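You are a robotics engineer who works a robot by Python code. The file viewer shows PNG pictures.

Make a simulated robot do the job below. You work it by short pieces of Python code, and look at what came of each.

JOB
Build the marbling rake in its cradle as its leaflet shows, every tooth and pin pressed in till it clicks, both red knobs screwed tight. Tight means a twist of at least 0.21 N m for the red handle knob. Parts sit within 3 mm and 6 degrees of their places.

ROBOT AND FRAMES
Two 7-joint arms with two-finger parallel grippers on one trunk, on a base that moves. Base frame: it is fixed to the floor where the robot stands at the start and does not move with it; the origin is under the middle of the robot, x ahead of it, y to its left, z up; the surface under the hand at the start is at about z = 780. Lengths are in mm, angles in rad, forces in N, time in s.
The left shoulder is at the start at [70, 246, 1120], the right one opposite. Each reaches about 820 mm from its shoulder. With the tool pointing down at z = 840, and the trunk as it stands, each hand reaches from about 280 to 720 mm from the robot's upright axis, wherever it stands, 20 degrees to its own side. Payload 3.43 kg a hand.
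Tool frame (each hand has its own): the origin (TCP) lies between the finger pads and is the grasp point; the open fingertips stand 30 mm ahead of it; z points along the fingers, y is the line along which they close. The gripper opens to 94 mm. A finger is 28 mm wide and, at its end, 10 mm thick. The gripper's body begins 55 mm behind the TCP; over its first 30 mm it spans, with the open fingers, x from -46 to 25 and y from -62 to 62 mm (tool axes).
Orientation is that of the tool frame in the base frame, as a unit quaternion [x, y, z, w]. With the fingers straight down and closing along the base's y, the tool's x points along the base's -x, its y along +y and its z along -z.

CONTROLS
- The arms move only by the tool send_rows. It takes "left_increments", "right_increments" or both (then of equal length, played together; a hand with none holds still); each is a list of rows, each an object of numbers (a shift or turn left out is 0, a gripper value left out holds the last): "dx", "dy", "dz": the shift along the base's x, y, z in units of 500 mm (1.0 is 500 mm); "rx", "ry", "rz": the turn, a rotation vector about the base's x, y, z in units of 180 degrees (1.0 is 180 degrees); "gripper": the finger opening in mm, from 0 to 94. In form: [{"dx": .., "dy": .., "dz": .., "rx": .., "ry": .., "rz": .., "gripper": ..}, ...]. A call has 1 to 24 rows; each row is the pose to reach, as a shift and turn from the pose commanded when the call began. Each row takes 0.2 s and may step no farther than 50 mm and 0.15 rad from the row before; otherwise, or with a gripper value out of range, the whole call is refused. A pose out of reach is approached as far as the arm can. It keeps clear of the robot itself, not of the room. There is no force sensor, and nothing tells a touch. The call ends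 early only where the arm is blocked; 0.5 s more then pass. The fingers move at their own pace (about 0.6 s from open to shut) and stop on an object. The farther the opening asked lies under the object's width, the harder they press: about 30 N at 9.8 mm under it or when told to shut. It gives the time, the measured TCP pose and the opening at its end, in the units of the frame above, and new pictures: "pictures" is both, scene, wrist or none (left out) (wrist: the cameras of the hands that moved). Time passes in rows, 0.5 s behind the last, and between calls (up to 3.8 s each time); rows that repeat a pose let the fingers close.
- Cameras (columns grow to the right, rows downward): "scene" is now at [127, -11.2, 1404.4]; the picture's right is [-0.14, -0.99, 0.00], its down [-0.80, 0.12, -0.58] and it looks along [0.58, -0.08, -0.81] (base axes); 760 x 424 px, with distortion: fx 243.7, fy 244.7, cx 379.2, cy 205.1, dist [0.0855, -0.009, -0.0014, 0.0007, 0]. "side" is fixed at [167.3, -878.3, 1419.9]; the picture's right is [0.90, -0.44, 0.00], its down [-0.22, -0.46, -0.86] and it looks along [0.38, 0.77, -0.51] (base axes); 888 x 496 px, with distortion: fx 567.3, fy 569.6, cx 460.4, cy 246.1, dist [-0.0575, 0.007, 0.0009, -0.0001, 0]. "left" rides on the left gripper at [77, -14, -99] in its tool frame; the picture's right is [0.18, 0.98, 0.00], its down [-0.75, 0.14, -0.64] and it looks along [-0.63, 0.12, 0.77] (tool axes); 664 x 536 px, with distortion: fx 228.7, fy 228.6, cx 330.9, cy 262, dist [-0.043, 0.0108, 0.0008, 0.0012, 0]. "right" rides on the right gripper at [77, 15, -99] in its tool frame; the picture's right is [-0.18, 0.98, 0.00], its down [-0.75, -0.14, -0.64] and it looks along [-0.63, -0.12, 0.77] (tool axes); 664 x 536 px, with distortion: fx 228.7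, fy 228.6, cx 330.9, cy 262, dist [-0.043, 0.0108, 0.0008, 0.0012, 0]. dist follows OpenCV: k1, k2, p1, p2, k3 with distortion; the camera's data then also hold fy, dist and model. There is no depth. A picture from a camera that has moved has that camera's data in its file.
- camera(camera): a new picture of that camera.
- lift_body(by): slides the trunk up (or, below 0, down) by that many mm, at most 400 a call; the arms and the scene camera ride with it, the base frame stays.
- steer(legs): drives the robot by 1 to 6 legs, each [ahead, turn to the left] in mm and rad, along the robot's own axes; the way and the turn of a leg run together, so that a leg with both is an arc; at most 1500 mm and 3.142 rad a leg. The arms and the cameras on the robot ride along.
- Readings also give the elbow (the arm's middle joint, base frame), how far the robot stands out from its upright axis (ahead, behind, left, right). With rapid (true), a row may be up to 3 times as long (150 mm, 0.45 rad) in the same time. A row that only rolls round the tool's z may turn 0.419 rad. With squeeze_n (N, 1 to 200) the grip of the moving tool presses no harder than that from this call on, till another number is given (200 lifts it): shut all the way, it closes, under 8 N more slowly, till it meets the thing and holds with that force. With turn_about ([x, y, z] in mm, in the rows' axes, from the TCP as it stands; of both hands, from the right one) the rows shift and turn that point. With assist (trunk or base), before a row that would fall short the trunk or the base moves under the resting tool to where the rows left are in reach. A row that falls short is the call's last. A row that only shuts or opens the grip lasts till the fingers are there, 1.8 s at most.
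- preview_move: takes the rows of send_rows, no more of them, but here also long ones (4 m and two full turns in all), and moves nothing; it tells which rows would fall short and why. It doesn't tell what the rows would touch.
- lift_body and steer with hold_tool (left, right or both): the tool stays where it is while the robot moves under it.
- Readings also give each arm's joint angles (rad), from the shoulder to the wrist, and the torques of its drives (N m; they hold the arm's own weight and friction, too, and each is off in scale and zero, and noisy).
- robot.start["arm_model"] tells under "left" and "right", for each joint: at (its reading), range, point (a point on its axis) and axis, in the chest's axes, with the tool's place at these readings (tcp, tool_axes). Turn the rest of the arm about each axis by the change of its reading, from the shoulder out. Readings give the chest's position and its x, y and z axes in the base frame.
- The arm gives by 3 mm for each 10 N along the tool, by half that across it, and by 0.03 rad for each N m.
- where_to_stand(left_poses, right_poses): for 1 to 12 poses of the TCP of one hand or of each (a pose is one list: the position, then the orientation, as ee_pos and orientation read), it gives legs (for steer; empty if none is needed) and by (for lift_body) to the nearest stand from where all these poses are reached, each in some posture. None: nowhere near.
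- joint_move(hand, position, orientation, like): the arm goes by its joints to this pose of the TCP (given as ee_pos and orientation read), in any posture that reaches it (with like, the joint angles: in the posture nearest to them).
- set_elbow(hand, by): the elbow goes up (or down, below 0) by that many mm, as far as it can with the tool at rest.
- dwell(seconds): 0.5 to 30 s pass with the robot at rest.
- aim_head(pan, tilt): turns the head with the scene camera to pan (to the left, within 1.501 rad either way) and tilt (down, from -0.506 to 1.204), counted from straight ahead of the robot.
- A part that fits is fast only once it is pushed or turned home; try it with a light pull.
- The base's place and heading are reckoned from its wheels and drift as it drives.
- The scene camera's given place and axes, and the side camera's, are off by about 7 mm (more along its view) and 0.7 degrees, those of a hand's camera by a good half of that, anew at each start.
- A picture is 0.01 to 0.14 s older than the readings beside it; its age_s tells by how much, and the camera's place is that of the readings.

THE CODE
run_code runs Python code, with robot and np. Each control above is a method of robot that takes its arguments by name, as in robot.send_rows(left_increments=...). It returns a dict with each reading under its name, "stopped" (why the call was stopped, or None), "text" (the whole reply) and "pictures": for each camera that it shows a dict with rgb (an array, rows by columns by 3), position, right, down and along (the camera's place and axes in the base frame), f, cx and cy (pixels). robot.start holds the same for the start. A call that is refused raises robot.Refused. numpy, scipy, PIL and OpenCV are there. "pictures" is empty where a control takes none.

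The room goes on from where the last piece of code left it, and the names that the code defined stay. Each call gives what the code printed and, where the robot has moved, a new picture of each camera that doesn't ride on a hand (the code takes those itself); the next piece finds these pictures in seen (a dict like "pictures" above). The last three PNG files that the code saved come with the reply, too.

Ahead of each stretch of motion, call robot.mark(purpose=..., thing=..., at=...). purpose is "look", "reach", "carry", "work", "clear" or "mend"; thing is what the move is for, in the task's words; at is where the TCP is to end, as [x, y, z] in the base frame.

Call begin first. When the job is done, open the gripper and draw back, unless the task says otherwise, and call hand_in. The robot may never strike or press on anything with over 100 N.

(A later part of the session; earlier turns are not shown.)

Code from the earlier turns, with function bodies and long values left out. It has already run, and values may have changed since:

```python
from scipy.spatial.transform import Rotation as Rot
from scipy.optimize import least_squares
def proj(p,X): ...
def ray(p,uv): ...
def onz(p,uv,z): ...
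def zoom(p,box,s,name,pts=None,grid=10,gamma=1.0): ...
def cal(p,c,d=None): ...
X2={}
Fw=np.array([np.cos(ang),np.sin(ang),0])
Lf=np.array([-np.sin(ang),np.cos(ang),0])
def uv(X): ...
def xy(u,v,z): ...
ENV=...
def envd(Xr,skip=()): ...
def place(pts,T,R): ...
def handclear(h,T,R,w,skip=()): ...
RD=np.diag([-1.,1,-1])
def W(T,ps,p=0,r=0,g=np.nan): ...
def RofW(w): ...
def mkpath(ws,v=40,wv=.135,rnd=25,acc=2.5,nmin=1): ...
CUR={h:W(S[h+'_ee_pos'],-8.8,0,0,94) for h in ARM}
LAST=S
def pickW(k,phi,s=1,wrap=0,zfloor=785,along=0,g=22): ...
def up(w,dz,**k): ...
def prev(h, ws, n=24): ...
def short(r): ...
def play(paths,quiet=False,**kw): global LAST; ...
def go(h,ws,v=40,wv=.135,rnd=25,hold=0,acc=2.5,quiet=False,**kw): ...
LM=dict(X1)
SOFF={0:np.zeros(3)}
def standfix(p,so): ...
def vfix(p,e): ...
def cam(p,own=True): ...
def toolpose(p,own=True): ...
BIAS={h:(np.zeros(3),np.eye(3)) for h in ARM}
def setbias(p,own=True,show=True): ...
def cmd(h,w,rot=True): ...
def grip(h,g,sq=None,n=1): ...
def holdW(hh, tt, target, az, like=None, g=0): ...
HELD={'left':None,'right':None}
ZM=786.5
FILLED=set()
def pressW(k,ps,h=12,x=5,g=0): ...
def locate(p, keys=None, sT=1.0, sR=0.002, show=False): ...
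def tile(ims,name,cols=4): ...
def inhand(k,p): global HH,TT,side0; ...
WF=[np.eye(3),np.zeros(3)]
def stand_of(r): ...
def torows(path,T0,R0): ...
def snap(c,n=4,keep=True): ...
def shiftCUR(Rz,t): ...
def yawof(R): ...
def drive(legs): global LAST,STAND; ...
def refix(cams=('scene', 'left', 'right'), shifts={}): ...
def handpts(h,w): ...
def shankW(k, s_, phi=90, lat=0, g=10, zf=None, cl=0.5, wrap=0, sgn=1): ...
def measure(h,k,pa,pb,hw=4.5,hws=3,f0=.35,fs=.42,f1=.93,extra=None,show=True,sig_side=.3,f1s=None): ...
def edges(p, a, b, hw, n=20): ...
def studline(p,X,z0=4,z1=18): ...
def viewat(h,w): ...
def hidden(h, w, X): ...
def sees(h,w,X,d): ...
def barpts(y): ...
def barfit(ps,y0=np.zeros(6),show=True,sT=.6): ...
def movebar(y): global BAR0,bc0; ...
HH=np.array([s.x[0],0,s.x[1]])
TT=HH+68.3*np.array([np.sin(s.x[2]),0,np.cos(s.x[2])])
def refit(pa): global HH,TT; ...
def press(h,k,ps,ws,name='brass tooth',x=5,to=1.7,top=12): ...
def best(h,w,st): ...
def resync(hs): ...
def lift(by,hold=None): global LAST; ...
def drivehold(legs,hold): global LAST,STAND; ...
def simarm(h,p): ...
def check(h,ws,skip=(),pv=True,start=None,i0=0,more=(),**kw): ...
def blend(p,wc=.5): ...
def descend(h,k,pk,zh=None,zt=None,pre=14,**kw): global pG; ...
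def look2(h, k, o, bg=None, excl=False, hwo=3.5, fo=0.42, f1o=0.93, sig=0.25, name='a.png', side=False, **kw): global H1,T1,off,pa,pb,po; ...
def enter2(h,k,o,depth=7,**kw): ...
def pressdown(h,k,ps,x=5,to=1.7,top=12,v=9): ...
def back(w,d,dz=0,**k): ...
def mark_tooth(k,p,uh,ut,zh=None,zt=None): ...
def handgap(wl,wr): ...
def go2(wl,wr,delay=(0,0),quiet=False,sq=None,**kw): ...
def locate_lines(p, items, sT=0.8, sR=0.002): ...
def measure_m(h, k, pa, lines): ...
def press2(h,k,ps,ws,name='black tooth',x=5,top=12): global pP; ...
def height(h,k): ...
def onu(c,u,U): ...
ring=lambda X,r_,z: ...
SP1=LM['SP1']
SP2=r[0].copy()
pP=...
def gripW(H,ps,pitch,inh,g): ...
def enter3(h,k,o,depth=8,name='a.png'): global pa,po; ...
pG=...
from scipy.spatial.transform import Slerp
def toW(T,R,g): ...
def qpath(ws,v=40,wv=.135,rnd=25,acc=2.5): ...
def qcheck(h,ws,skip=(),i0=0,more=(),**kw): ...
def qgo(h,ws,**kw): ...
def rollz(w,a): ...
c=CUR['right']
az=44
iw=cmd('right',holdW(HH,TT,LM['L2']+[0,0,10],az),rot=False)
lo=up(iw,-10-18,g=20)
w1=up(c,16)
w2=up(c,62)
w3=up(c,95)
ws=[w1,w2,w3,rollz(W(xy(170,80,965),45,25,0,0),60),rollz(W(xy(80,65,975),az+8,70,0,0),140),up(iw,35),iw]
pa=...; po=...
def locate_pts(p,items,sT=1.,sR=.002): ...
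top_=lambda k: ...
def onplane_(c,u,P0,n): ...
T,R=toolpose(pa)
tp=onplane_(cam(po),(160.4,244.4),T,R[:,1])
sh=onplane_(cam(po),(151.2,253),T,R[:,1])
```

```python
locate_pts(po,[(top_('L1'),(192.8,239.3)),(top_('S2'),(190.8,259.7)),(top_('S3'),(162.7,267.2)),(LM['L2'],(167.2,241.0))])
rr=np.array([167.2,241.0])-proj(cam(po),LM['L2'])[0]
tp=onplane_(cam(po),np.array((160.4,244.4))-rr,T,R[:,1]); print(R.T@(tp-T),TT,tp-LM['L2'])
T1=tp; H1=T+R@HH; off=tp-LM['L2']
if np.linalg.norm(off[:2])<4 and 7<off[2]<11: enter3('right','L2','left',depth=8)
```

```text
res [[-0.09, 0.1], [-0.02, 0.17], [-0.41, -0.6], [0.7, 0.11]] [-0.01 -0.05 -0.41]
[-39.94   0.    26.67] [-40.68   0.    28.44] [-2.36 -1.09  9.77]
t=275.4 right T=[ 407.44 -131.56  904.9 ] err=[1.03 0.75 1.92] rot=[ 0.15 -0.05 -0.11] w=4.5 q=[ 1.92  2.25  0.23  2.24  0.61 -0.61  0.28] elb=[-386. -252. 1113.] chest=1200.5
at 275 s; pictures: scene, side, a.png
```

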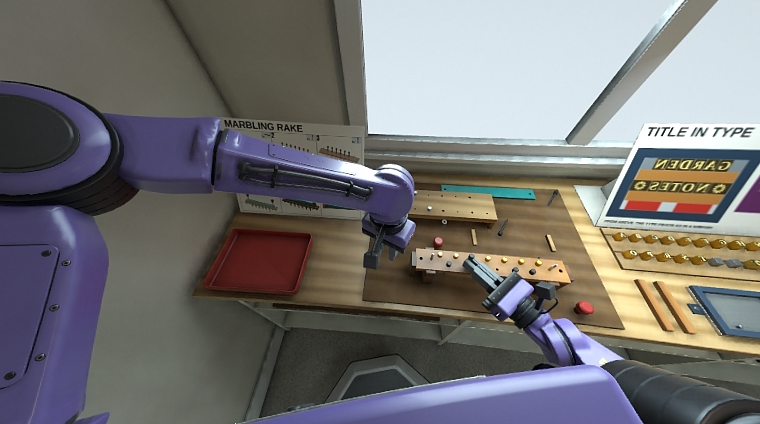

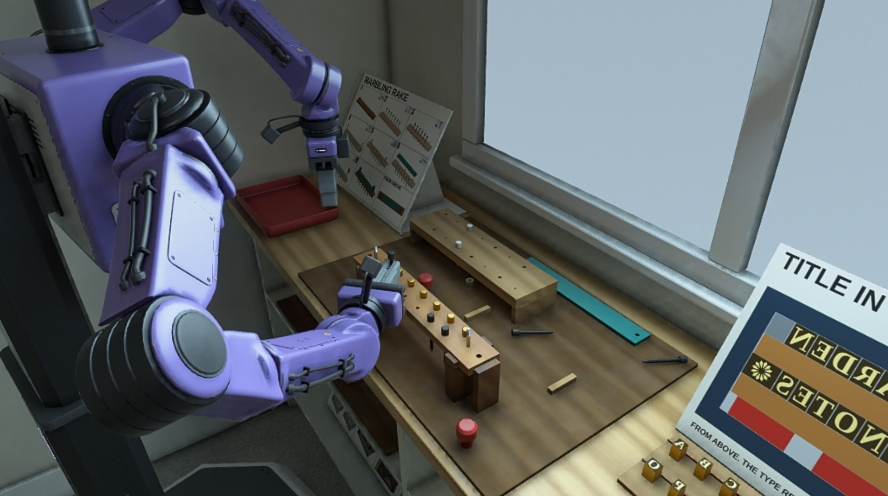

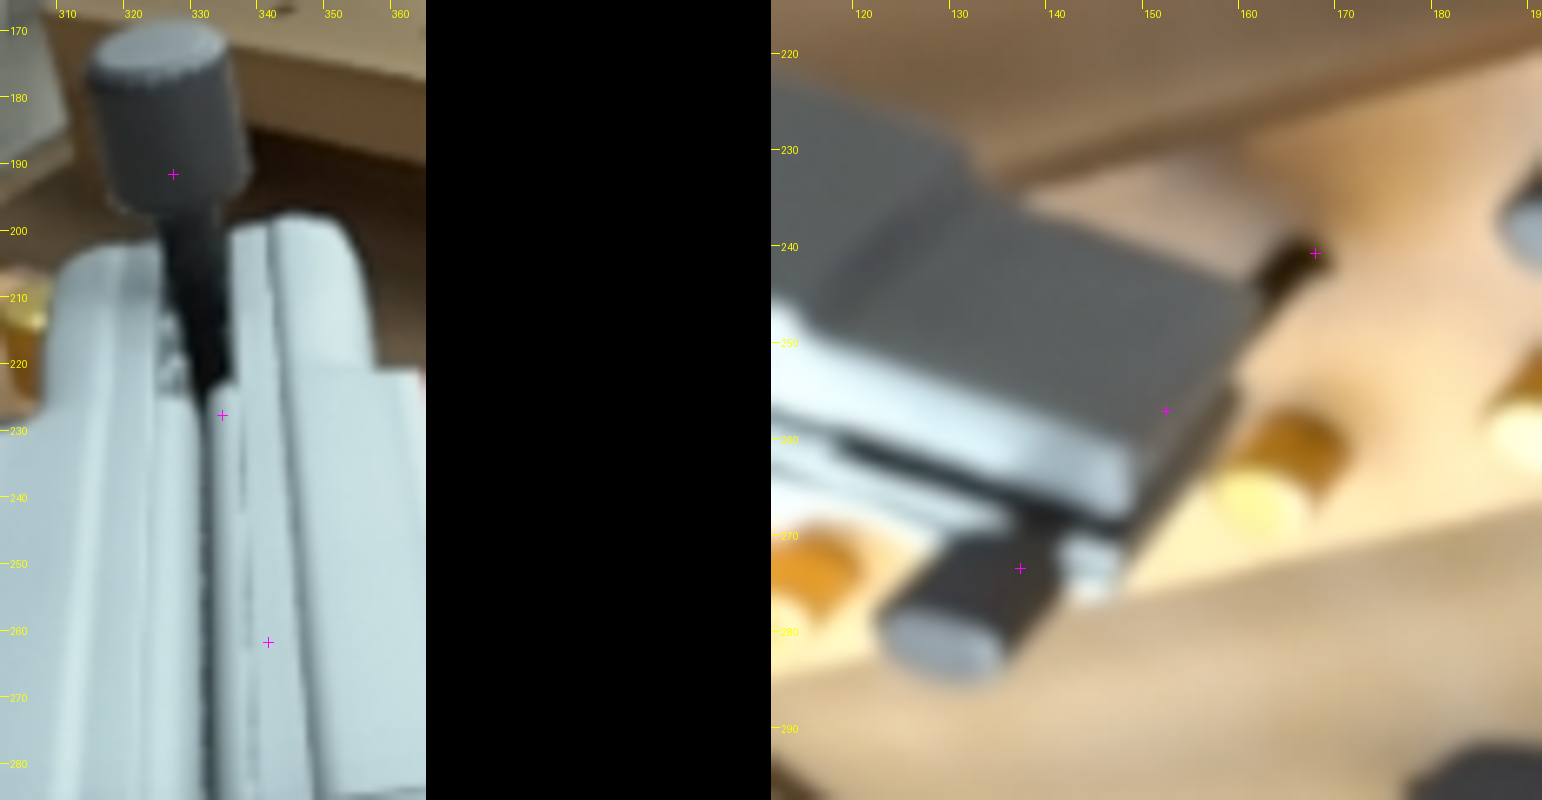

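```python
c=up(CUR['right'],-10); print(handclear('right',c[:3]+BIAS['right'][0],RofW(c),18))
p=mkpath([CUR['right'],c],v=6,acc=1); play({'right':np.vstack([p,p[-1:]])},quiet=True); grip('right',18); HELD['right']=None; FILLED.add('L2')
p1=snap('right',keep=False); p2=snap('left',keep=False)
tile([zoom(p1,(250,150,410,320),4.5,None,gamma=.7),zoom(p2,(120,215,210,300),9,None)],'a.png')
c=CUR['right']; ENV['tmp']=tuple(np.repeat(uv(LM['L2']),2)+[-6,6,-6,6,0,52])
def fromlevel(k,az,ps,top,roll=180,u1=45,zz=968):
    a=uv(LM[k]); pw=cmd('right',pressW(k,ps,top+6)); r0=roll
    return [rollz(W(xy(a[0]+u1*.4,a[1]-10,zz),az+12,78,0,10),r0*.9),rollz(W(xy(a[0]+u1,a[1]-18,zz+5),az+35,45,0,0),r0*.5),up(pw,14),pw]
for ps,u1 in ((70,45),(70,70),(90,45),(45,70)):
    ws=[back(c,16,3),back(c,16,45)]+fromlevel('L2',44,ps,52,u1=u1); print(ps,u1,end=' '); qcheck('right',ws,i0=1,more=[pressW('L2',ps,0)],rnd=12)
```

```text
((np.float64(2.6), 'hS3'), (np.float64(8.5), 'bar'))
t=277.1 right T=[ 407.94 -131.36  893.5 ] err=[1.53 0.96 0.52] rot=[ 0.19 -0.13 -0.14] w=17.9 q=[ 1.96  2.25  0.19  2.21  0.61 -0.62  0.27] elb=[-381. -250. 1106.] chest=1200.5 
70 45 31 rows; fingers 4.5 tmp @30; body 28.5 bar @1 arm 81 q [ 1.18  1.39  1.78  2.4  -1.17 -1.82  0.59] True gap 86.8 row 21, 22, 23, 24 (row 21: joint 4 at its end (1 is at the shoulder); short by 3.0 mm and 2.88 rad; another posture of the a
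70 70 31 rows; fingers 4.5 tmp @30; body 28.5 bar @1 arm 78 q [ 1.28  1.39  1.68  2.4  -1.18 -1.8   0.59] True gap 86.8 row 21, 22, 23, 24 (row 21: joint 4 at its end (1 is at the shoulder); short by 4.0 mm and 2.845 rad; another posture of the 
90 45 34 rows; fingers 4.5 tmp @33; body 28.0 bar @1 arm 81 q [ 1.2   1.39  1.76  2.4  -1.18 -1.82  0.25] True gap 87.1 row 20, 21, 22, 23, 24 (row 20: joint 4 at its end (1 is at the shoulder); short by 3.0 mm and 2.845 rad; another posture of 
45 70 29 rows; fingers 4.5 tmp @28; body 28.0 bar @1 arm 78 q [ 1.26  1.39  1.7   2.39 -1.17 -1.8   1.02] True gap 88.9 row 23, 24 (row 23: joint 4 at its end (1 is at the shoulder); short by 13.0 mm and 2.635 rad; another posture of the arm rea
at 277 s; pictures: scene, side, a.png
```

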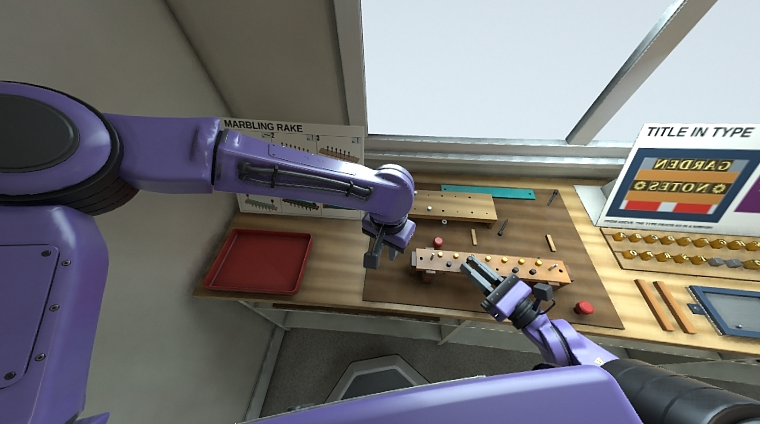

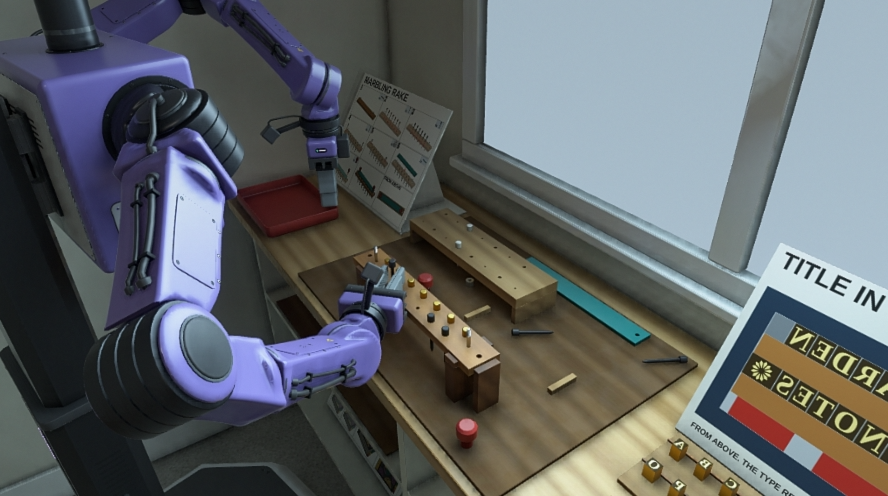

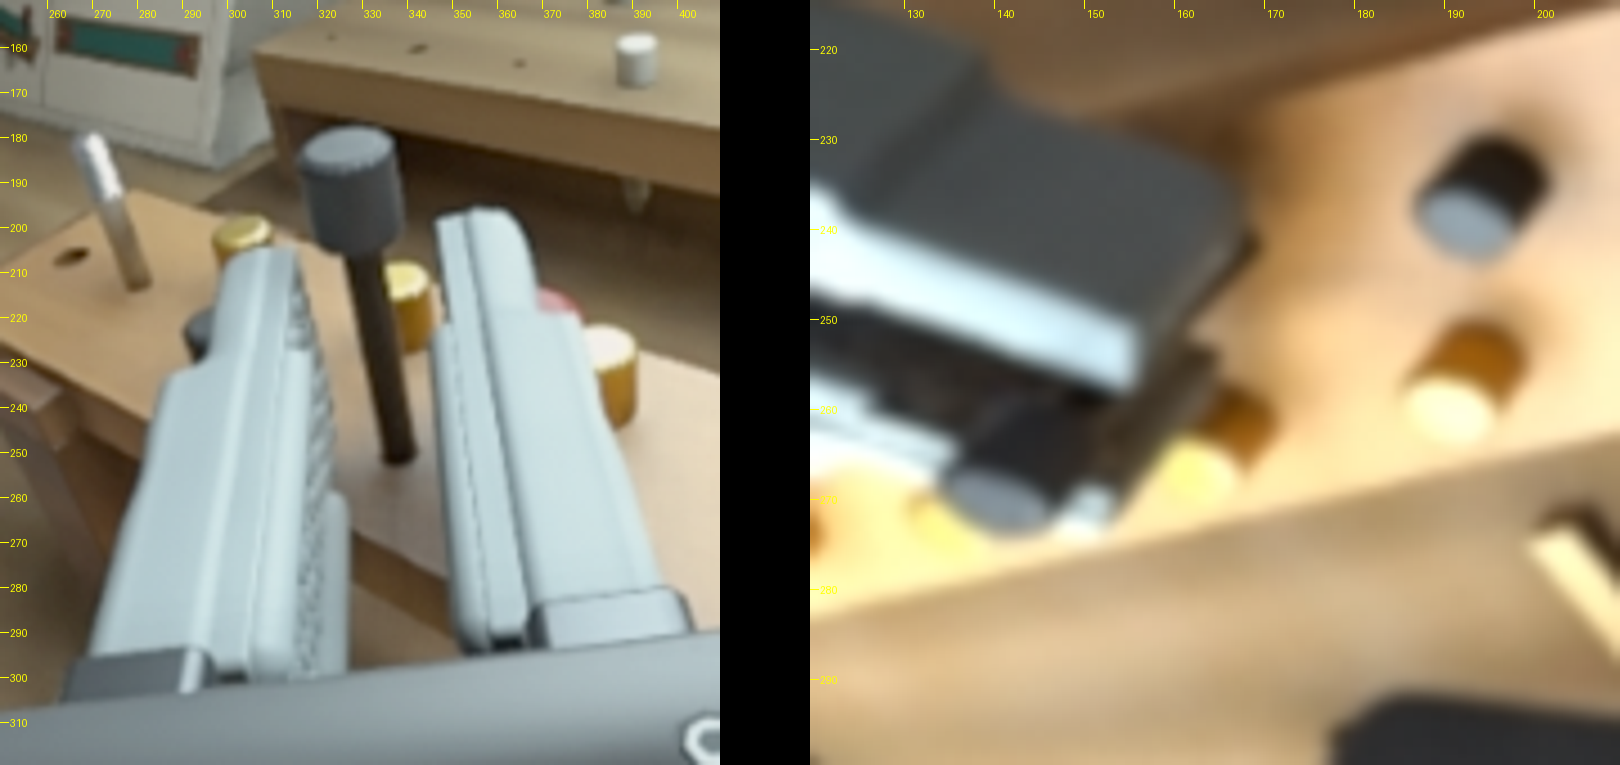

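```python
def torows(path,T0,R0):
    rows=[]; last=np.zeros(3)
    for w in path:
        d=WF[0].T@(w[:3]-T0)/500; rv=WF[0].T@Rot.from_matrix(RofW(w)@R0.T).as_rotvec()/np.pi; n=np.linalg.norm(rv)
        if n>1e-6:
            alt=rv*(n-2)/n
            if np.linalg.norm(alt-last)<np.linalg.norm(rv-last): rv=alt
        last=rv; r=dict(dx=d[0],dy=d[1],dz=d[2],rx=rv[0],ry=rv[1],rz=rv[2])
        if not np.isnan(w[6]): r['gripper']=float(np.clip(w[6],0,94))
        rows.append({k:float(x) for k,x in r.items()})
    return rows
for ps,u1 in ((70,45),(70,70),(90,45),(110,45),(45,70)):
    ws=[back(c,16,3),back(c,16,45)]+fromlevel('L2',44,ps,52,u1=u1); print(ps,u1,end=' '); qcheck('right',ws,i0=1,more=[pressW('L2',ps,0)],rnd=12)
```

```text
70 45 31 rows; fingers 4.5 tmp @30; body 28.5 bar @1 arm 81 q [ 1.18  1.39  1.78  2.4  -1.17 -1.82  0.59] True gap 86.8 OK
70 70 31 rows; fingers 4.5 tmp @30; body 28.5 bar @1 arm 78 q [ 1.28  1.39  1.68  2.4  -1.18 -1.8   0.59] True gap 86.8 OK
90 45 34 rows; fingers 4.5 tmp @33; body 28.0 bar @1 arm 81 q [ 1.2   1.39  1.76  2.4  -1.18 -1.82  0.25] True gap 87.1 OK
110 45 36 rows; fingers 4.5 tmp @35; body 28.2 bar @1 arm 81 q [ 1.21  1.39  1.75  2.41 -1.18 -1.81 -0.1 ] True gap 87.2 OK
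45 70 29 rows; fingers 4.5 tmp @28; body 28.0 bar @1 arm 78 q [ 1.26  1.39  1.7   2.39 -1.17 -1.8   1.02] True gap 88.9 OK
at 277 s; pictures: scene, side
```

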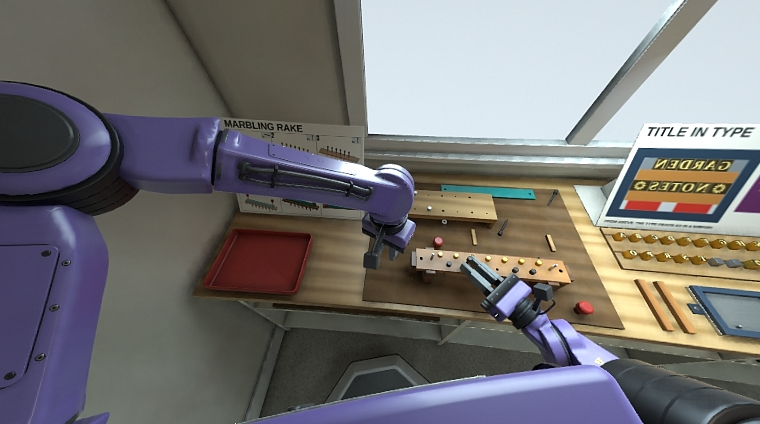

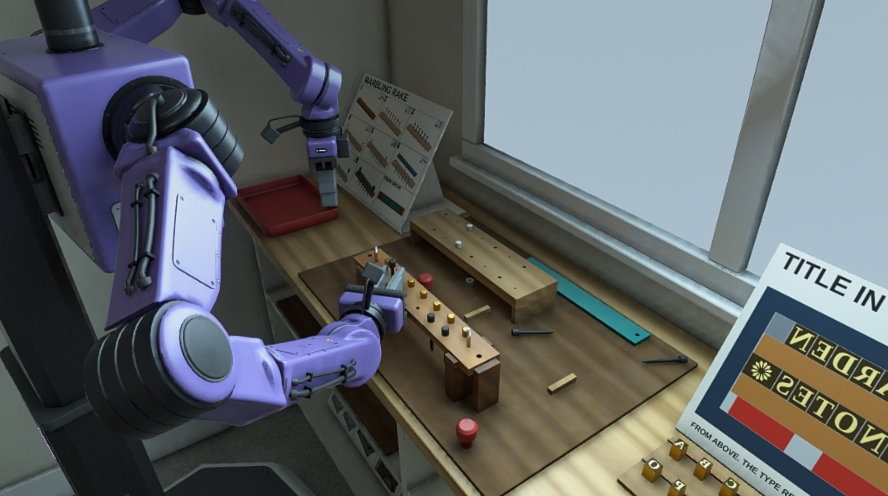

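```python
ws=[back(c,16,3),back(c,16,45)]+fromlevel('L2',44,45,53,u1=55)
ok=qcheck('right',ws,i0=1,more=[pressW('L2',45,0)],rnd=12); del ENV['tmp']
if ok:
    robot.mark(purpose='work',thing='black tooth: press in till it clicks',at=pressW('L2',45,12)[:3].tolist())
    qgo('right',ws,rnd=12)
    p=press2('right','L2',45,None)
    tile([zoom(pP,(260,130,420,280),5,None),zoom(p,(260,130,420,280),5,None)],'a.png')
```

```text
29 rows; fingers 5.5 tmp @28; body 28.0 bar @1 arm 81 q [ 1.2   1.39  1.77  2.39 -1.17 -1.82  1.02] True gap 88.9 OK
t=284.0 right T=[ 425.82 -109.28  960.7 ] err=[ 1.34 -0.75  1.8 ] rot=[-0.02  0.14 -0.05] w=0.0 q=[ 1.3   1.39  1.67  2.39 -1.16 -1.8   1.01] elb=[-149. -249. 1183.] chest=1200.5 
bias [ 1.16 -0.71  2.14] [0.13 0.06 0.05] true-reading [-0.18  0.04  0.33]
cmd tip -0.44  seen tip 12.23  reading 11.1 n=['L3', 'L4', 'E1', 'F7', 'F8', 'T2'] tq [1.28, 2.01, -0.56, 0.22, 0.39, 0.35, 0.13]
at 286 s; pictures: scene, side, a.png
```

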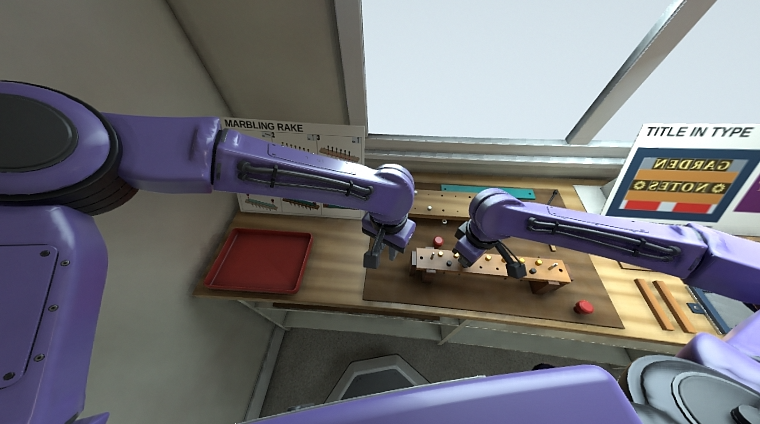

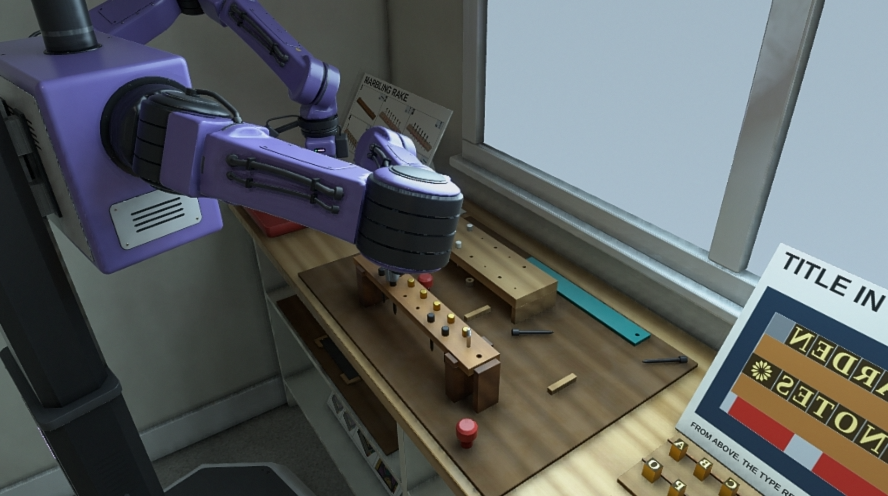

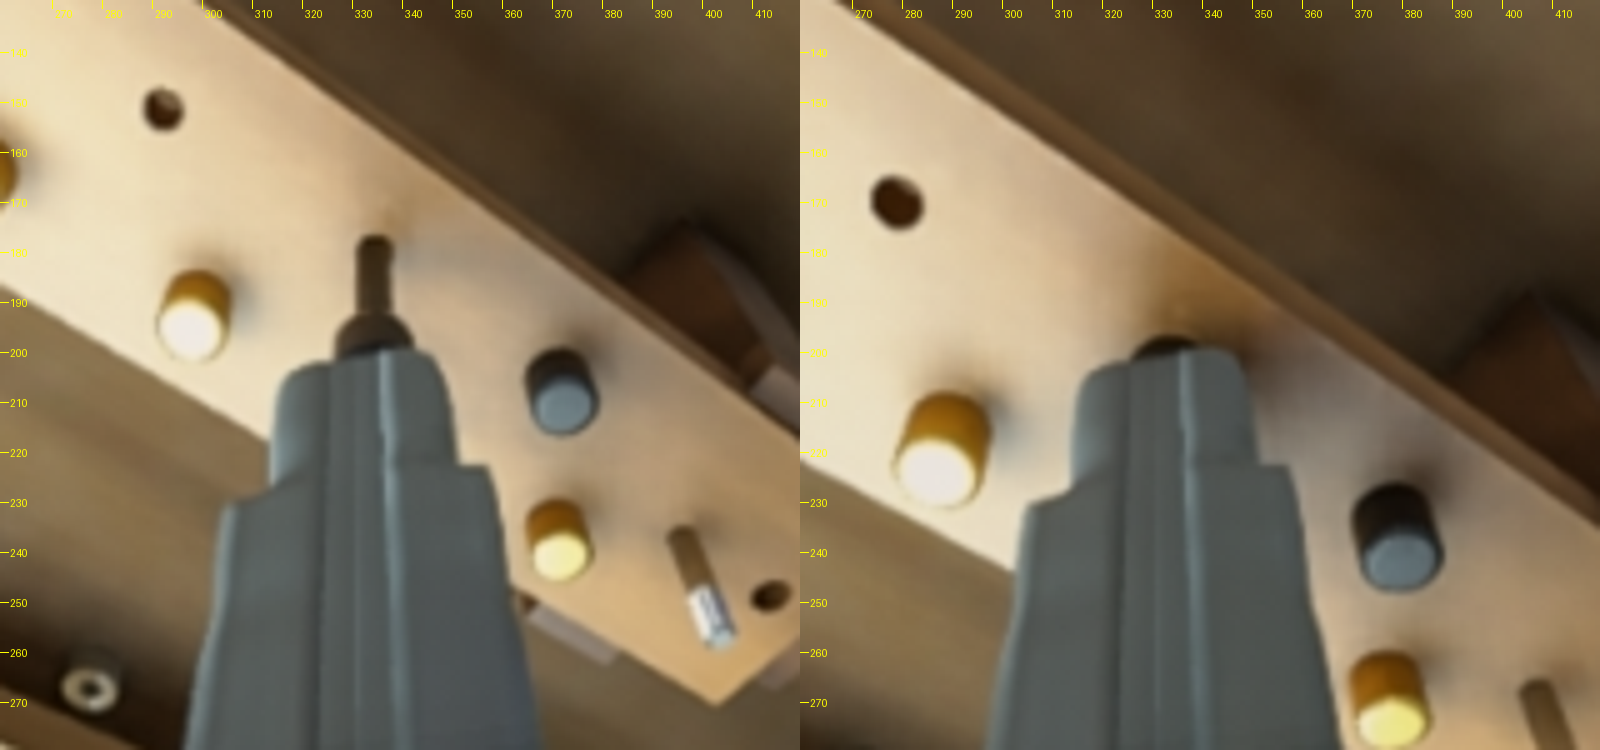

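```python
ENV['rack']=(161,262.7,-68,294,823,843.3); a=uv(LM['KA']); ENV['KA']=(a[0]-16,a[0]+16,a[1]-16,a[1]+16,785,824)
for phi,g,al in ((85,18,10),(86,18,10),(86,16,10),(88,18,9)):
    pk=pickW('K3',phi,zfloor=ZM,g=g,along=al); R=RofW(pk); print(phi,g,handclear('right',pk[:3],R,g),R.T@(X2['K3h']-pk[:3]))
def pushsim(traj,p0,mu,k=2.8,n=600):
    t=np.linspace(0,len(traj)-1,n); Tj=np.array([np.interp(t,np.arange(len(traj)),np.array(traj)[:,j]) for j in range(3)]).T; p=np.array(p0,float); smax=0; tr=[]
    hw=lambda s:np.interp(s,[-6,6,6.01,59,68.5],[5.5,5.5,2.5,2.5,1.0]); S_=np.linspace(-6,68.5,150); HW=hw(S_)
    for i in range(1,n):
        h=Tj[i,:2]; a=np.radians(Tj[i,2]); d=np.array([np.cos(a),np.sin(a)]); C=h+S_[:,None]*d; D=np.linalg.norm(p-C,axis=1)-HW-8; j=D.argmin()
        if D[j]<0:
            a0=np.radians(Tj[i-1,2]); vel=C[j]-(Tj[i-1,:2]+S_[j]*np.array([np.cos(a0),np.sin(a0)])); nn=(p-C[j])/np.linalg.norm(p-C[j]); tt=np.array([-nn[1],nn[0]]); fn=-D[j]
            p=p+nn*fn+tt*np.clip(vel@tt/k,-mu*fn,mu*fn); smax=max(smax,S_[j]); tr.append(S_[j])
    return p,smax,(tr[-1] if tr else None)
ext=lambda al:6*np.sin(np.radians(al))+22*np.cos(np.radians(al))
def traj2(a0=80,v0=-36,steps=((72,-2),(60,22),(45,38),(30,48),(15,55),(5,58)),mg=1.8):
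    return [(262.7+mg+ext(a0),v0,90+a0)]+[(262.7+mg+ext(a),v,90+a) for a,v in steps]
def trial(tj,P0,du=3):
    out=[]
    for mu in (.15,.5,1.):
        for e in ((0,0),(-du,3),(-du,-3),(du,0),(-2*du,0)):
            p,sm,sl=pushsim(tj,np.array(P0)+e,mu); out.append(f'{p[0]:.0f},{p[1]:.0f} s{sm:.0f}')
    print(' | '.join(out))
P2=uv(SP2)[:2]
trial(traj2(),P2); trial(traj2(82,-36,((80,-10),(74,20),(64,45),(50,66),(35,80),(20,90),(5,96))),P2)
trial(traj2(82,-36,((78,-18),(72,4),(62,26),(50,42),(35,55),(20,64),(5,70))),P2)
print('SP1'); ex1=lambda d:6*np.cos(np.radians(d))+22*abs(np.sin(np.radians(d)))
t1=[(161-2-ex1(d),v,d) for d,v in((-32,122),(-34,112),(-50,105),(-65,100),(-82,97))]; print(np.round(t1)); trial(t1,uv(SP1)[:2],2)
```

```text
85 18 ((np.float64(1.6), 'rack'), (np.float64(29.3), 'rack')) [ 2.37  0.   26.41]
86 18 ((np.float64(1.3), 'rack'), (np.float64(29.2), 'rack')) [ 2.51  0.   26.14]
86 16 ((np.float64(2.3), 'rack'), (np.float64(29.2), 'rack')) [ 2.51  0.   26.14]
88 18 ((np.float64(1.7), 'rack'), (np.float64(29.0), 'rack')) [ 1.76  0.   25.55]
293,105 s54 | 293,108 s58 | 293,107 s57 | 294,102 s52 | 290,126 s66 | 293,105 s54 | 293,108 s58 | 293,107 s57 | 294,102 s52 | 290,126 s66 | 293,105 s54 | 293,108 s58 | 293,107 s57 | 294,102 s52 | 290,126 s66
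294,134 s52 | 294,138 s56 | 294,137 s55 | 294,131 s50 | 294,141 s58 | 294,135 s52 | 294,138 s56 | 294,138 s55 | 294,132 s50 | 294,141 s58 | 294,135 s52 | 294,138 s56 | 294,138 s55 | 294,132 s50 | 294,141 s58
294,113 s53 | 293,117 s56 | 293,116 s56 | 294,110 s50 | 293,119 s59 | 294,114 s53 | 293,117 s56 | 293,116 s56 | 294,111 s50 | 293,119 s59 | 294,114 s53 | 293,117 s56 | 293,116 s56 | 294,111 s50 | 293,119 s59
SP1
[[142. 122. -32.]
 [142. 112. -34.]
 [138. 105. -50.]
 [137. 100. -65.]
 [136.  97. -82.]]
132,51 s45 | 132,54 s42 | 132,51 s45 | 132,49 s46 | 132,54 s42 | 132,51 s45 | 132,54 s42 | 132,51 s45 | 132,49 s46 | 132,54 s42 | 132,51 s45 | 132,54 s42 | 132,51 s45 | 132,49 s46 | 132,54 s42
at 286 s; pictures: none, as the robot has not moved
```

```python
c=CUR['right']; pk=pickW('K3',86,zfloor=ZM,g=20,along=16); R=RofW(pk); print(handclear('right',pk[:3],R,20),R.T@(X2['K3h']-pk[:3]))
pre=cmd('right',up(pk,42)); pre[:3]-=Lf*3
ws=[up(c,38),W(xy(115,-70,945),125,-2,0,20),up(pre,30),pre]
if check('right',ws,i0=2,more=[pk]):
    robot.mark(purpose='reach',thing='black tooth',at=pk[:3].tolist())
    go('right',ws)
    pK=locate(blend(snap('right',keep=False))); print(pK.get('n')); setbias(pK); u=proj(cam(pK),[X2['K3h'],X2['K3t']]); print(u)
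    zoom(pK,(260,70,400,240),5.5,'a.png',pts=u,gamma=.7)
```

```text
((np.float64(0.3), 'rack'), (np.float64(29.8), 'rack')) [ 8.49  0.   26.56]
18 rows; fingers 5.6 rack @17; body 60.6 bar @17 arm 135 q [ 1.08  1.37  1.68  1.75 -1.4  -1.43 -1.52] True OK
t=290.2 right T=[ 587.85 -230.34  860.5 ] err=[-0.08 -0.49  2.73] rot=[ 0.35  0.04 -0.33] w=18.8 q=[ 1.07  1.37  1.71  1.76 -1.4  -1.44 -1.52] elb=[-147. -247. 1162.] chest=1201.2 
14
bias [ 0.81 -0.2   2.01] [ 0.29  0.19 -0.29] true-reading [ 0.88  0.29 -0.73]
[[329.97 190.41]
 [309.73  82.06]]
at 290 s; pictures: scene, side, a.png
```

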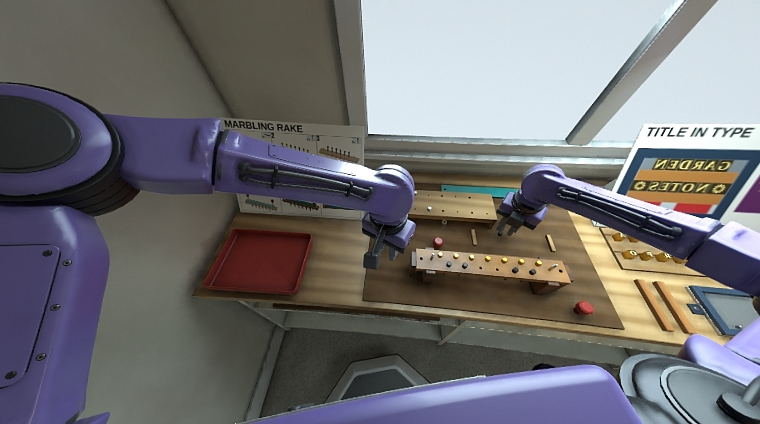

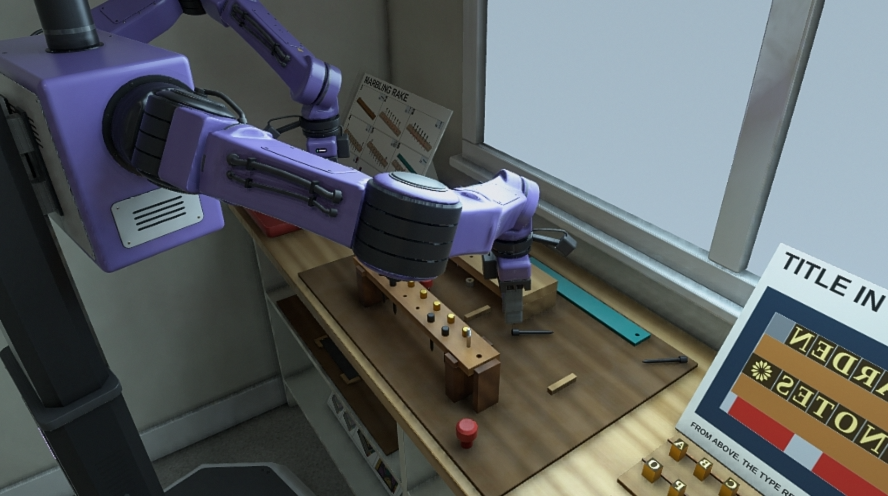

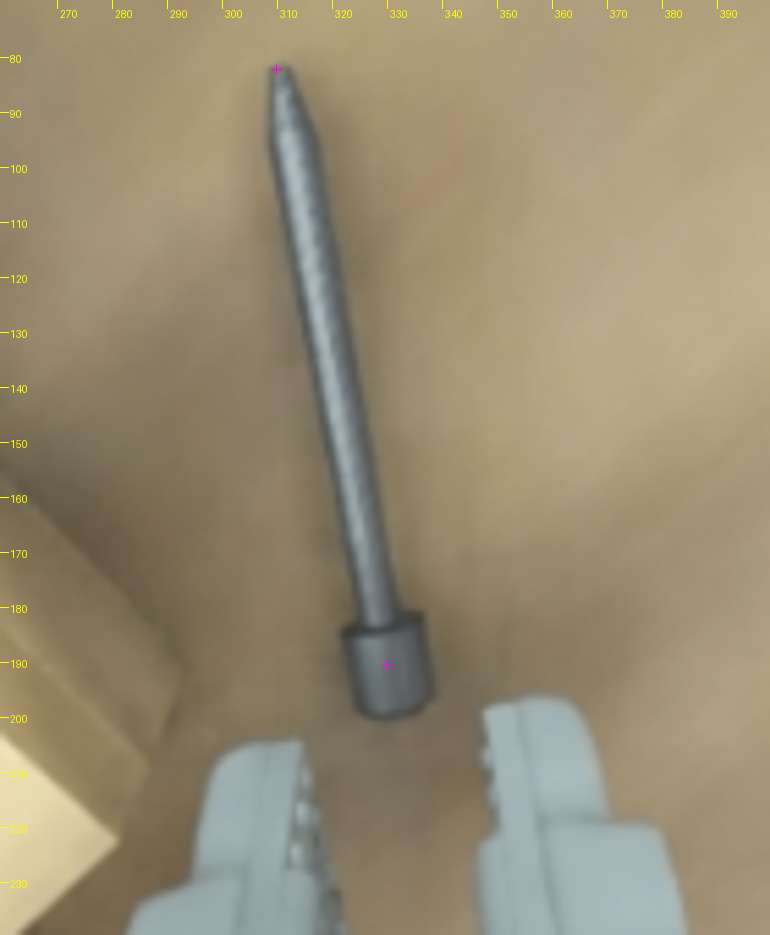

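```python
print(uv(onz(cam(pK),np.array([281.5,222.3]),843.3)))
mark_tooth('K3',pK,(330.2,190.6),(310.4,81.8))
pk=pickW('K3',86,zfloor=ZM-.3,g=17,along=16); R=RofW(pk); pk[:3]+=R[:,1]*1.0; print(handclear('right',pk[:3],R,17),R[:,1]@Lf)
c=cmd('right',pk); a1=up(c,25); a1[:3]+=R[:,1]*.5
if check('right',[a1,c]):
    go('right',[a1,c],v=15,acc=1.5)
    pG=locate(blend(snap('right',keep=False))); print(pG.get('n')); setbias(pG); T,R=toolpose(pG); print('in hand',R.T@(X2['K3h']-T),R.T@(X2['K3t']-T),LAST['right_joint torques'])
    zoom(pG,(260,70,400,240),5.5,'a.png',pts=proj(cam(pG),[X2['K3h'],X2['K3t']]),gamma=.7)
```

```text
[162.47 -68.14 843.3 ]
K3 head moved [-0.22 -0.07] tip [-0.12 -0.42] length 68.2
((np.float64(2.9), 'rack'), (np.float64(29.5), 'rack')) -0.856722801743982
4 rows; fingers 3.0 rack @3; body 27.4 rack @3 arm 104 q [ 1.01  1.31  1.67  1.69 -1.48 -1.32 -1.55] True OK
t=291.7 right T=[ 587.74 -228.94  818.9 ] err=[ 0.49 -0.6   3.3 ] rot=[-0.12 -0.06 -0.33] w=16.9 q=[ 1.03  1.31  1.65  1.69 -1.48 -1.33 -1.54] elb=[-138. -238. 1150.] chest=1200.7 
6
bias [ 0.93 -0.07  2.55] [-0.06 -0.04 -0.35] true-reading [ 0.44  0.52 -0.76]
in hand [ 8.24 -0.96 26.84] [75.78 -1.04 34.78] [8.09, 5.41, 5.92, 1.14, 0.27, 0.12, 0.12]
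at 292 s; pictures: scene, side, a.png
```

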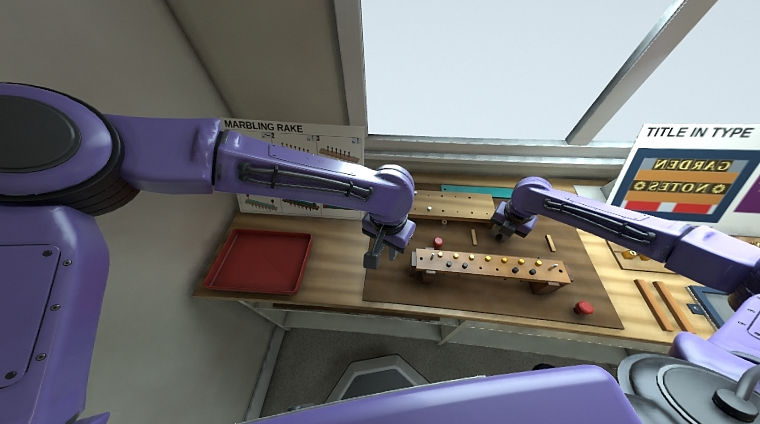

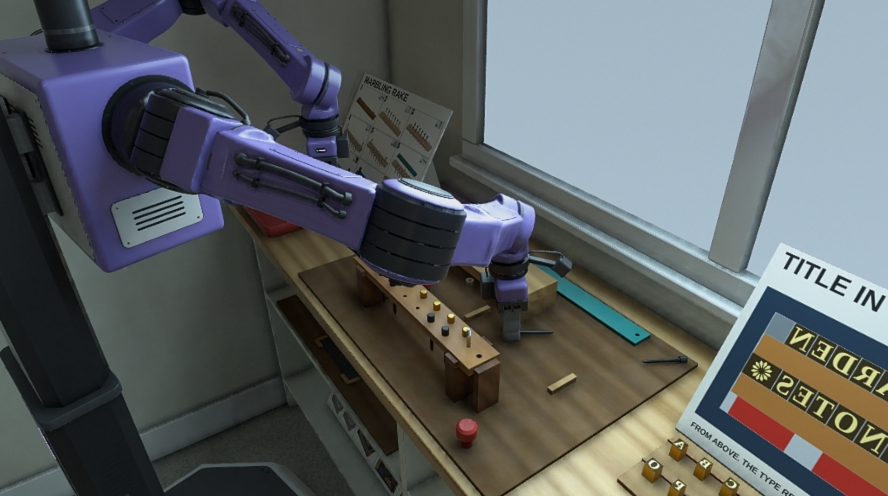

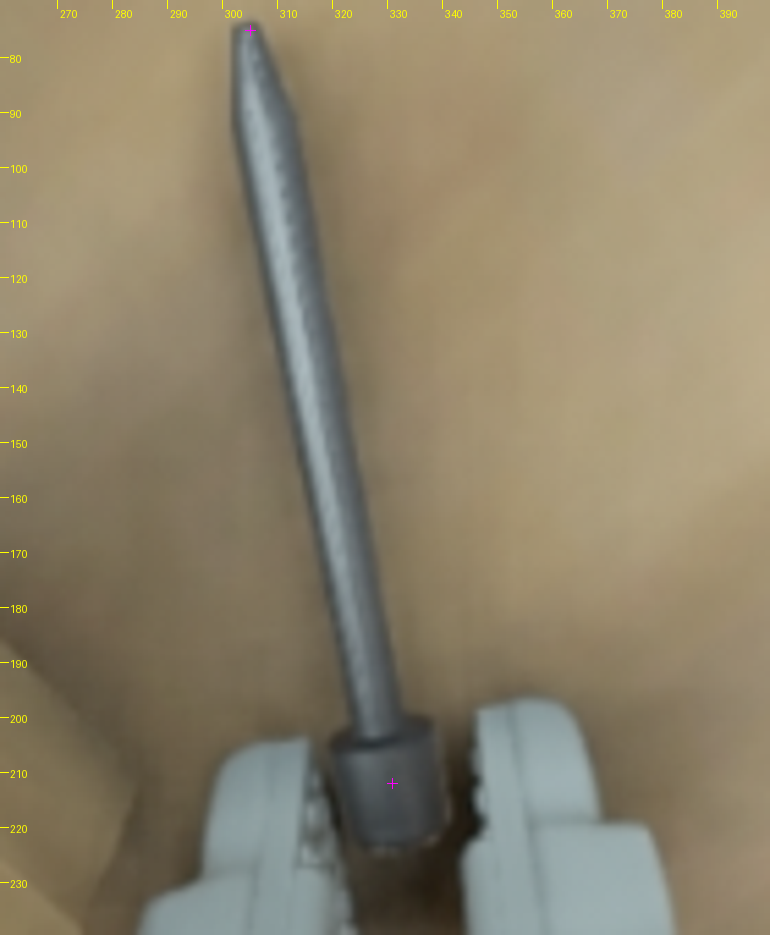

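```python
mark_tooth('K3',pG,(330.3,212),(304.5,73.8))
c=up(CUR['right'],-.4,g=0); play({'right':np.array([c])},squeeze_n=20); X2['K3h'][2]+=.4; X2['K3t'][2]+=.4
inhand('K3',pG)
p=snap('right',keep=False); T,R=toolpose(p); zoom(p,(260,60,400,240),5,'a.png',pts=proj(cam(p),[T+R@HH,T+R@TT]),gamma=.7)
def rodW(u,v,z,d,pitch=-4): return gripW(xy(u,v,z),d+180,pitch,HH,0)
t1=[(141.5,123,-32),(141.5,112,-34),(138,105,-50),(137,100,-65),(136,97,-82)]
wa=[rodW(141,-91,810,-36),rodW(133,-72,814,-78),rodW(134,55,814,-75),rodW(140,126,813,-33),rodW(141,125,795,-32)]
wb=[rodW(u,v,794.2,d) for u,v,d in t1]+[rodW(138.5,98,794.2,-78),rodW(136,98,830,-80)]
a=uv(SP1); ENV['SP1']=(a[0]-8,a[0]+8,a[1]-8,a[1]+8,785,800)
check('right',[cmd('right',w) for w in wa],rnd=10); del ENV['SP1']
check('right',wb,start=wa[-1],pv=False,v=10,rnd=3); print(short(prev('right',wa+wb)),min(handgap(CUR['left'],w) for w in wa+wb))
```

```text
K3 head moved [0.15 0.27] tip [ 0.47 -0.07] length 68.4
t=292.2 right T=[ 588.83 -228.03  819.3 ] err=[1.58 0.31 4.1 ] rot=[-0.03 -0.19 -0.33] w=10.8 q=[ 1.03  1.31  1.65  1.69 -1.48 -1.33 -1.54] elb=[-137. -239. 1152.] chest=1200.6 
in hand [ 8.31  0.   26.45] [75.85  0.   34.37] angle 83.30741650874788
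18 rows; fingers 3.3 KA @12; body 22.2 W1 @17 held [2, 14, 15, 16, 17, 17, 18, 18, 8, 10, 9, 11, 11, 6, 5, 6, 7, 0] arm 101 q [ 1.1   0.83  1.63  1.65 -1.53 -1.57 -1.01] True OK
15 rows; fingers 0.4 rack @9; body 18.3 W1 @8 held [2, 1, 1, 1, 1, 1, 1, 1, 1, 3, 12, 14, 11, 11, 11] OK
OK 85.4
at 292 s; pictures: scene, side, a.png
```

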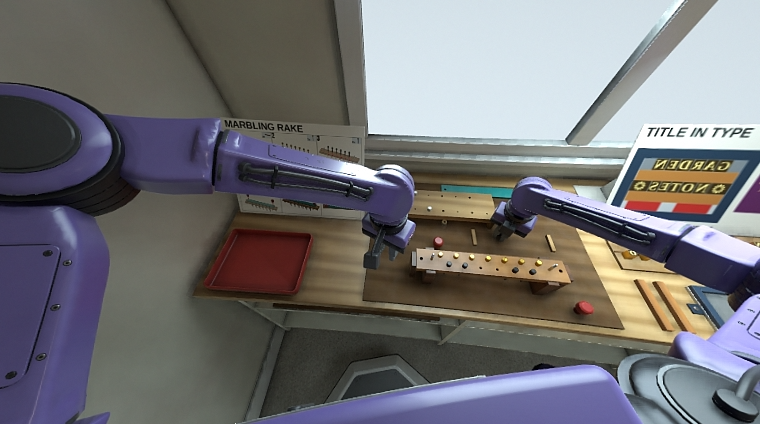

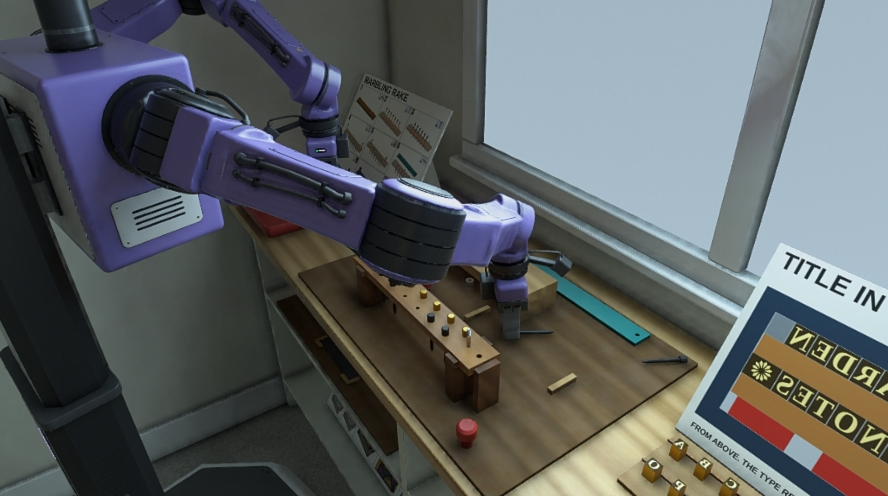

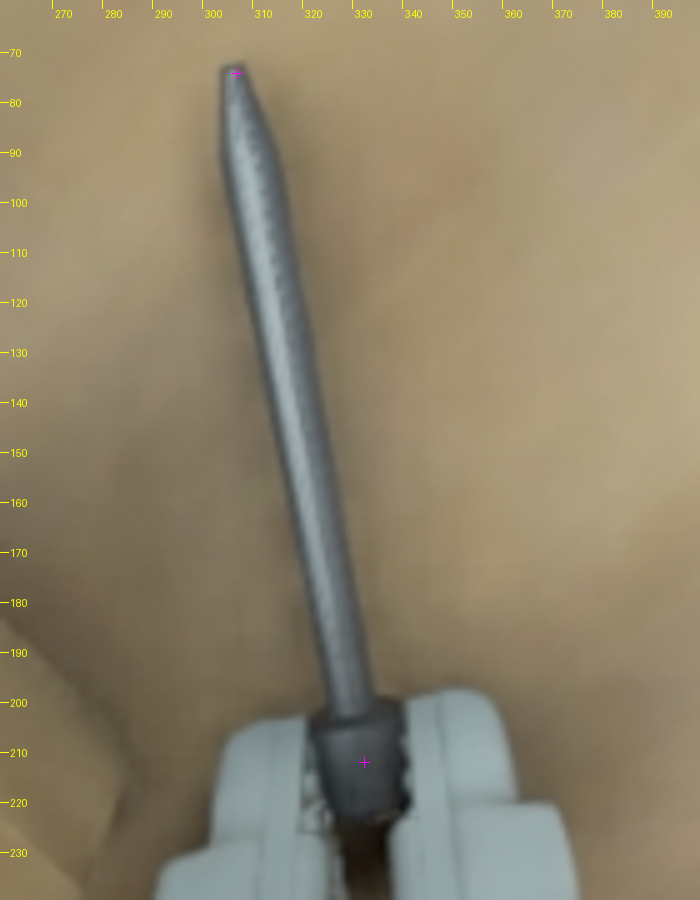

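```python
t1=[(139.5,122,-32),(139.5,111,-34),(136.5,104,-50),(135,100,-65),(134,97,-81)]; trial(t1,uv(SP1)[:2],2)
wa=[rodW(141,-91,810,-36),rodW(133,-72,814,-78),rodW(134,50,814,-78),rodW(135,100,813,-60),rodW(139,126,812,-33),rodW(139.5,125,795,-32)]
wb=[rodW(u,v,794.5,d) for u,v,d in t1]+[rodW(134.5,97.5,794.5,-78)]
wa=[cmd('right',w) for w in wa]; wb=[cmd('right',w) for w in wb]
ENV['SP1']=(a[0]-8,a[0]+8,a[1]-8,a[1]+8,785,800); ok=check('right',wa,rnd=10,more=wb); del ENV['SP1']
check('right',wb,start=wa[-1],pv=False,v=10,rnd=3)
if ok:
    robot.mark(purpose='work',thing='grey spacer: sweep it out from under the rack with the black tooth',at=wb[-1][:3].tolist())
    P=np.vstack([mkpath([CUR['right']]+wa,rnd=10),mkpath([wa[-1]]+wb,v=8,wv=.085,rnd=3,acc=1.5)]); play({'right':P})
    pS=locate(blend(snap('right',keep=False))); pl=locate(snap('left',keep=False)); print(pS.get('n'),pl.get('n'))
    tile([zoom(pS,(240,50,420,250),4.5,None,gamma=.7),zoom(pl,(200,200,330,320),7,None,gamma=.7)],'a.png')
```

```text
131,49 s46 | 130,52 s44 | 131,50 s46 | 131,48 s48 | 130,53 s43 | 131,49 s46 | 130,52 s44 | 131,50 s46 | 131,47 s48 | 130,53 s43 | 131,49 s46 | 130,52 s44 | 131,50 s46 | 131,47 s48 | 130,53 s43
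18 rows; fingers 1.7 KA @12; body 22.9 W1 @17 held [2, 14, 15, 16, 17, 17, 18, 18, 8, 9, 11, 12, 8, 4, 4, 6, 7, 0] arm 100 q [ 1.1   0.83  1.63  1.66 -1.53 -1.57 -1.01] True OK
11 rows; fingers 1.5 KA @4; body 16.1 W1 @9 held [0, 0, 0, 0, 0, 0, 0, 0, 0, 0, 0] OK
t=299.6 right T=[556.81 -38.54 818.8 ] err=[ 2.34 -0.02  1.05] rot=[-0.07 -0.22 -0.01] w=10.6 q=[ 1.08  0.86  1.66  1.64 -1.47 -1.63 -0.24] elb=[ -59. -147. 1102.] chest=1202.0 
5 3
at 300 s; pictures: scene, side, a.png
```

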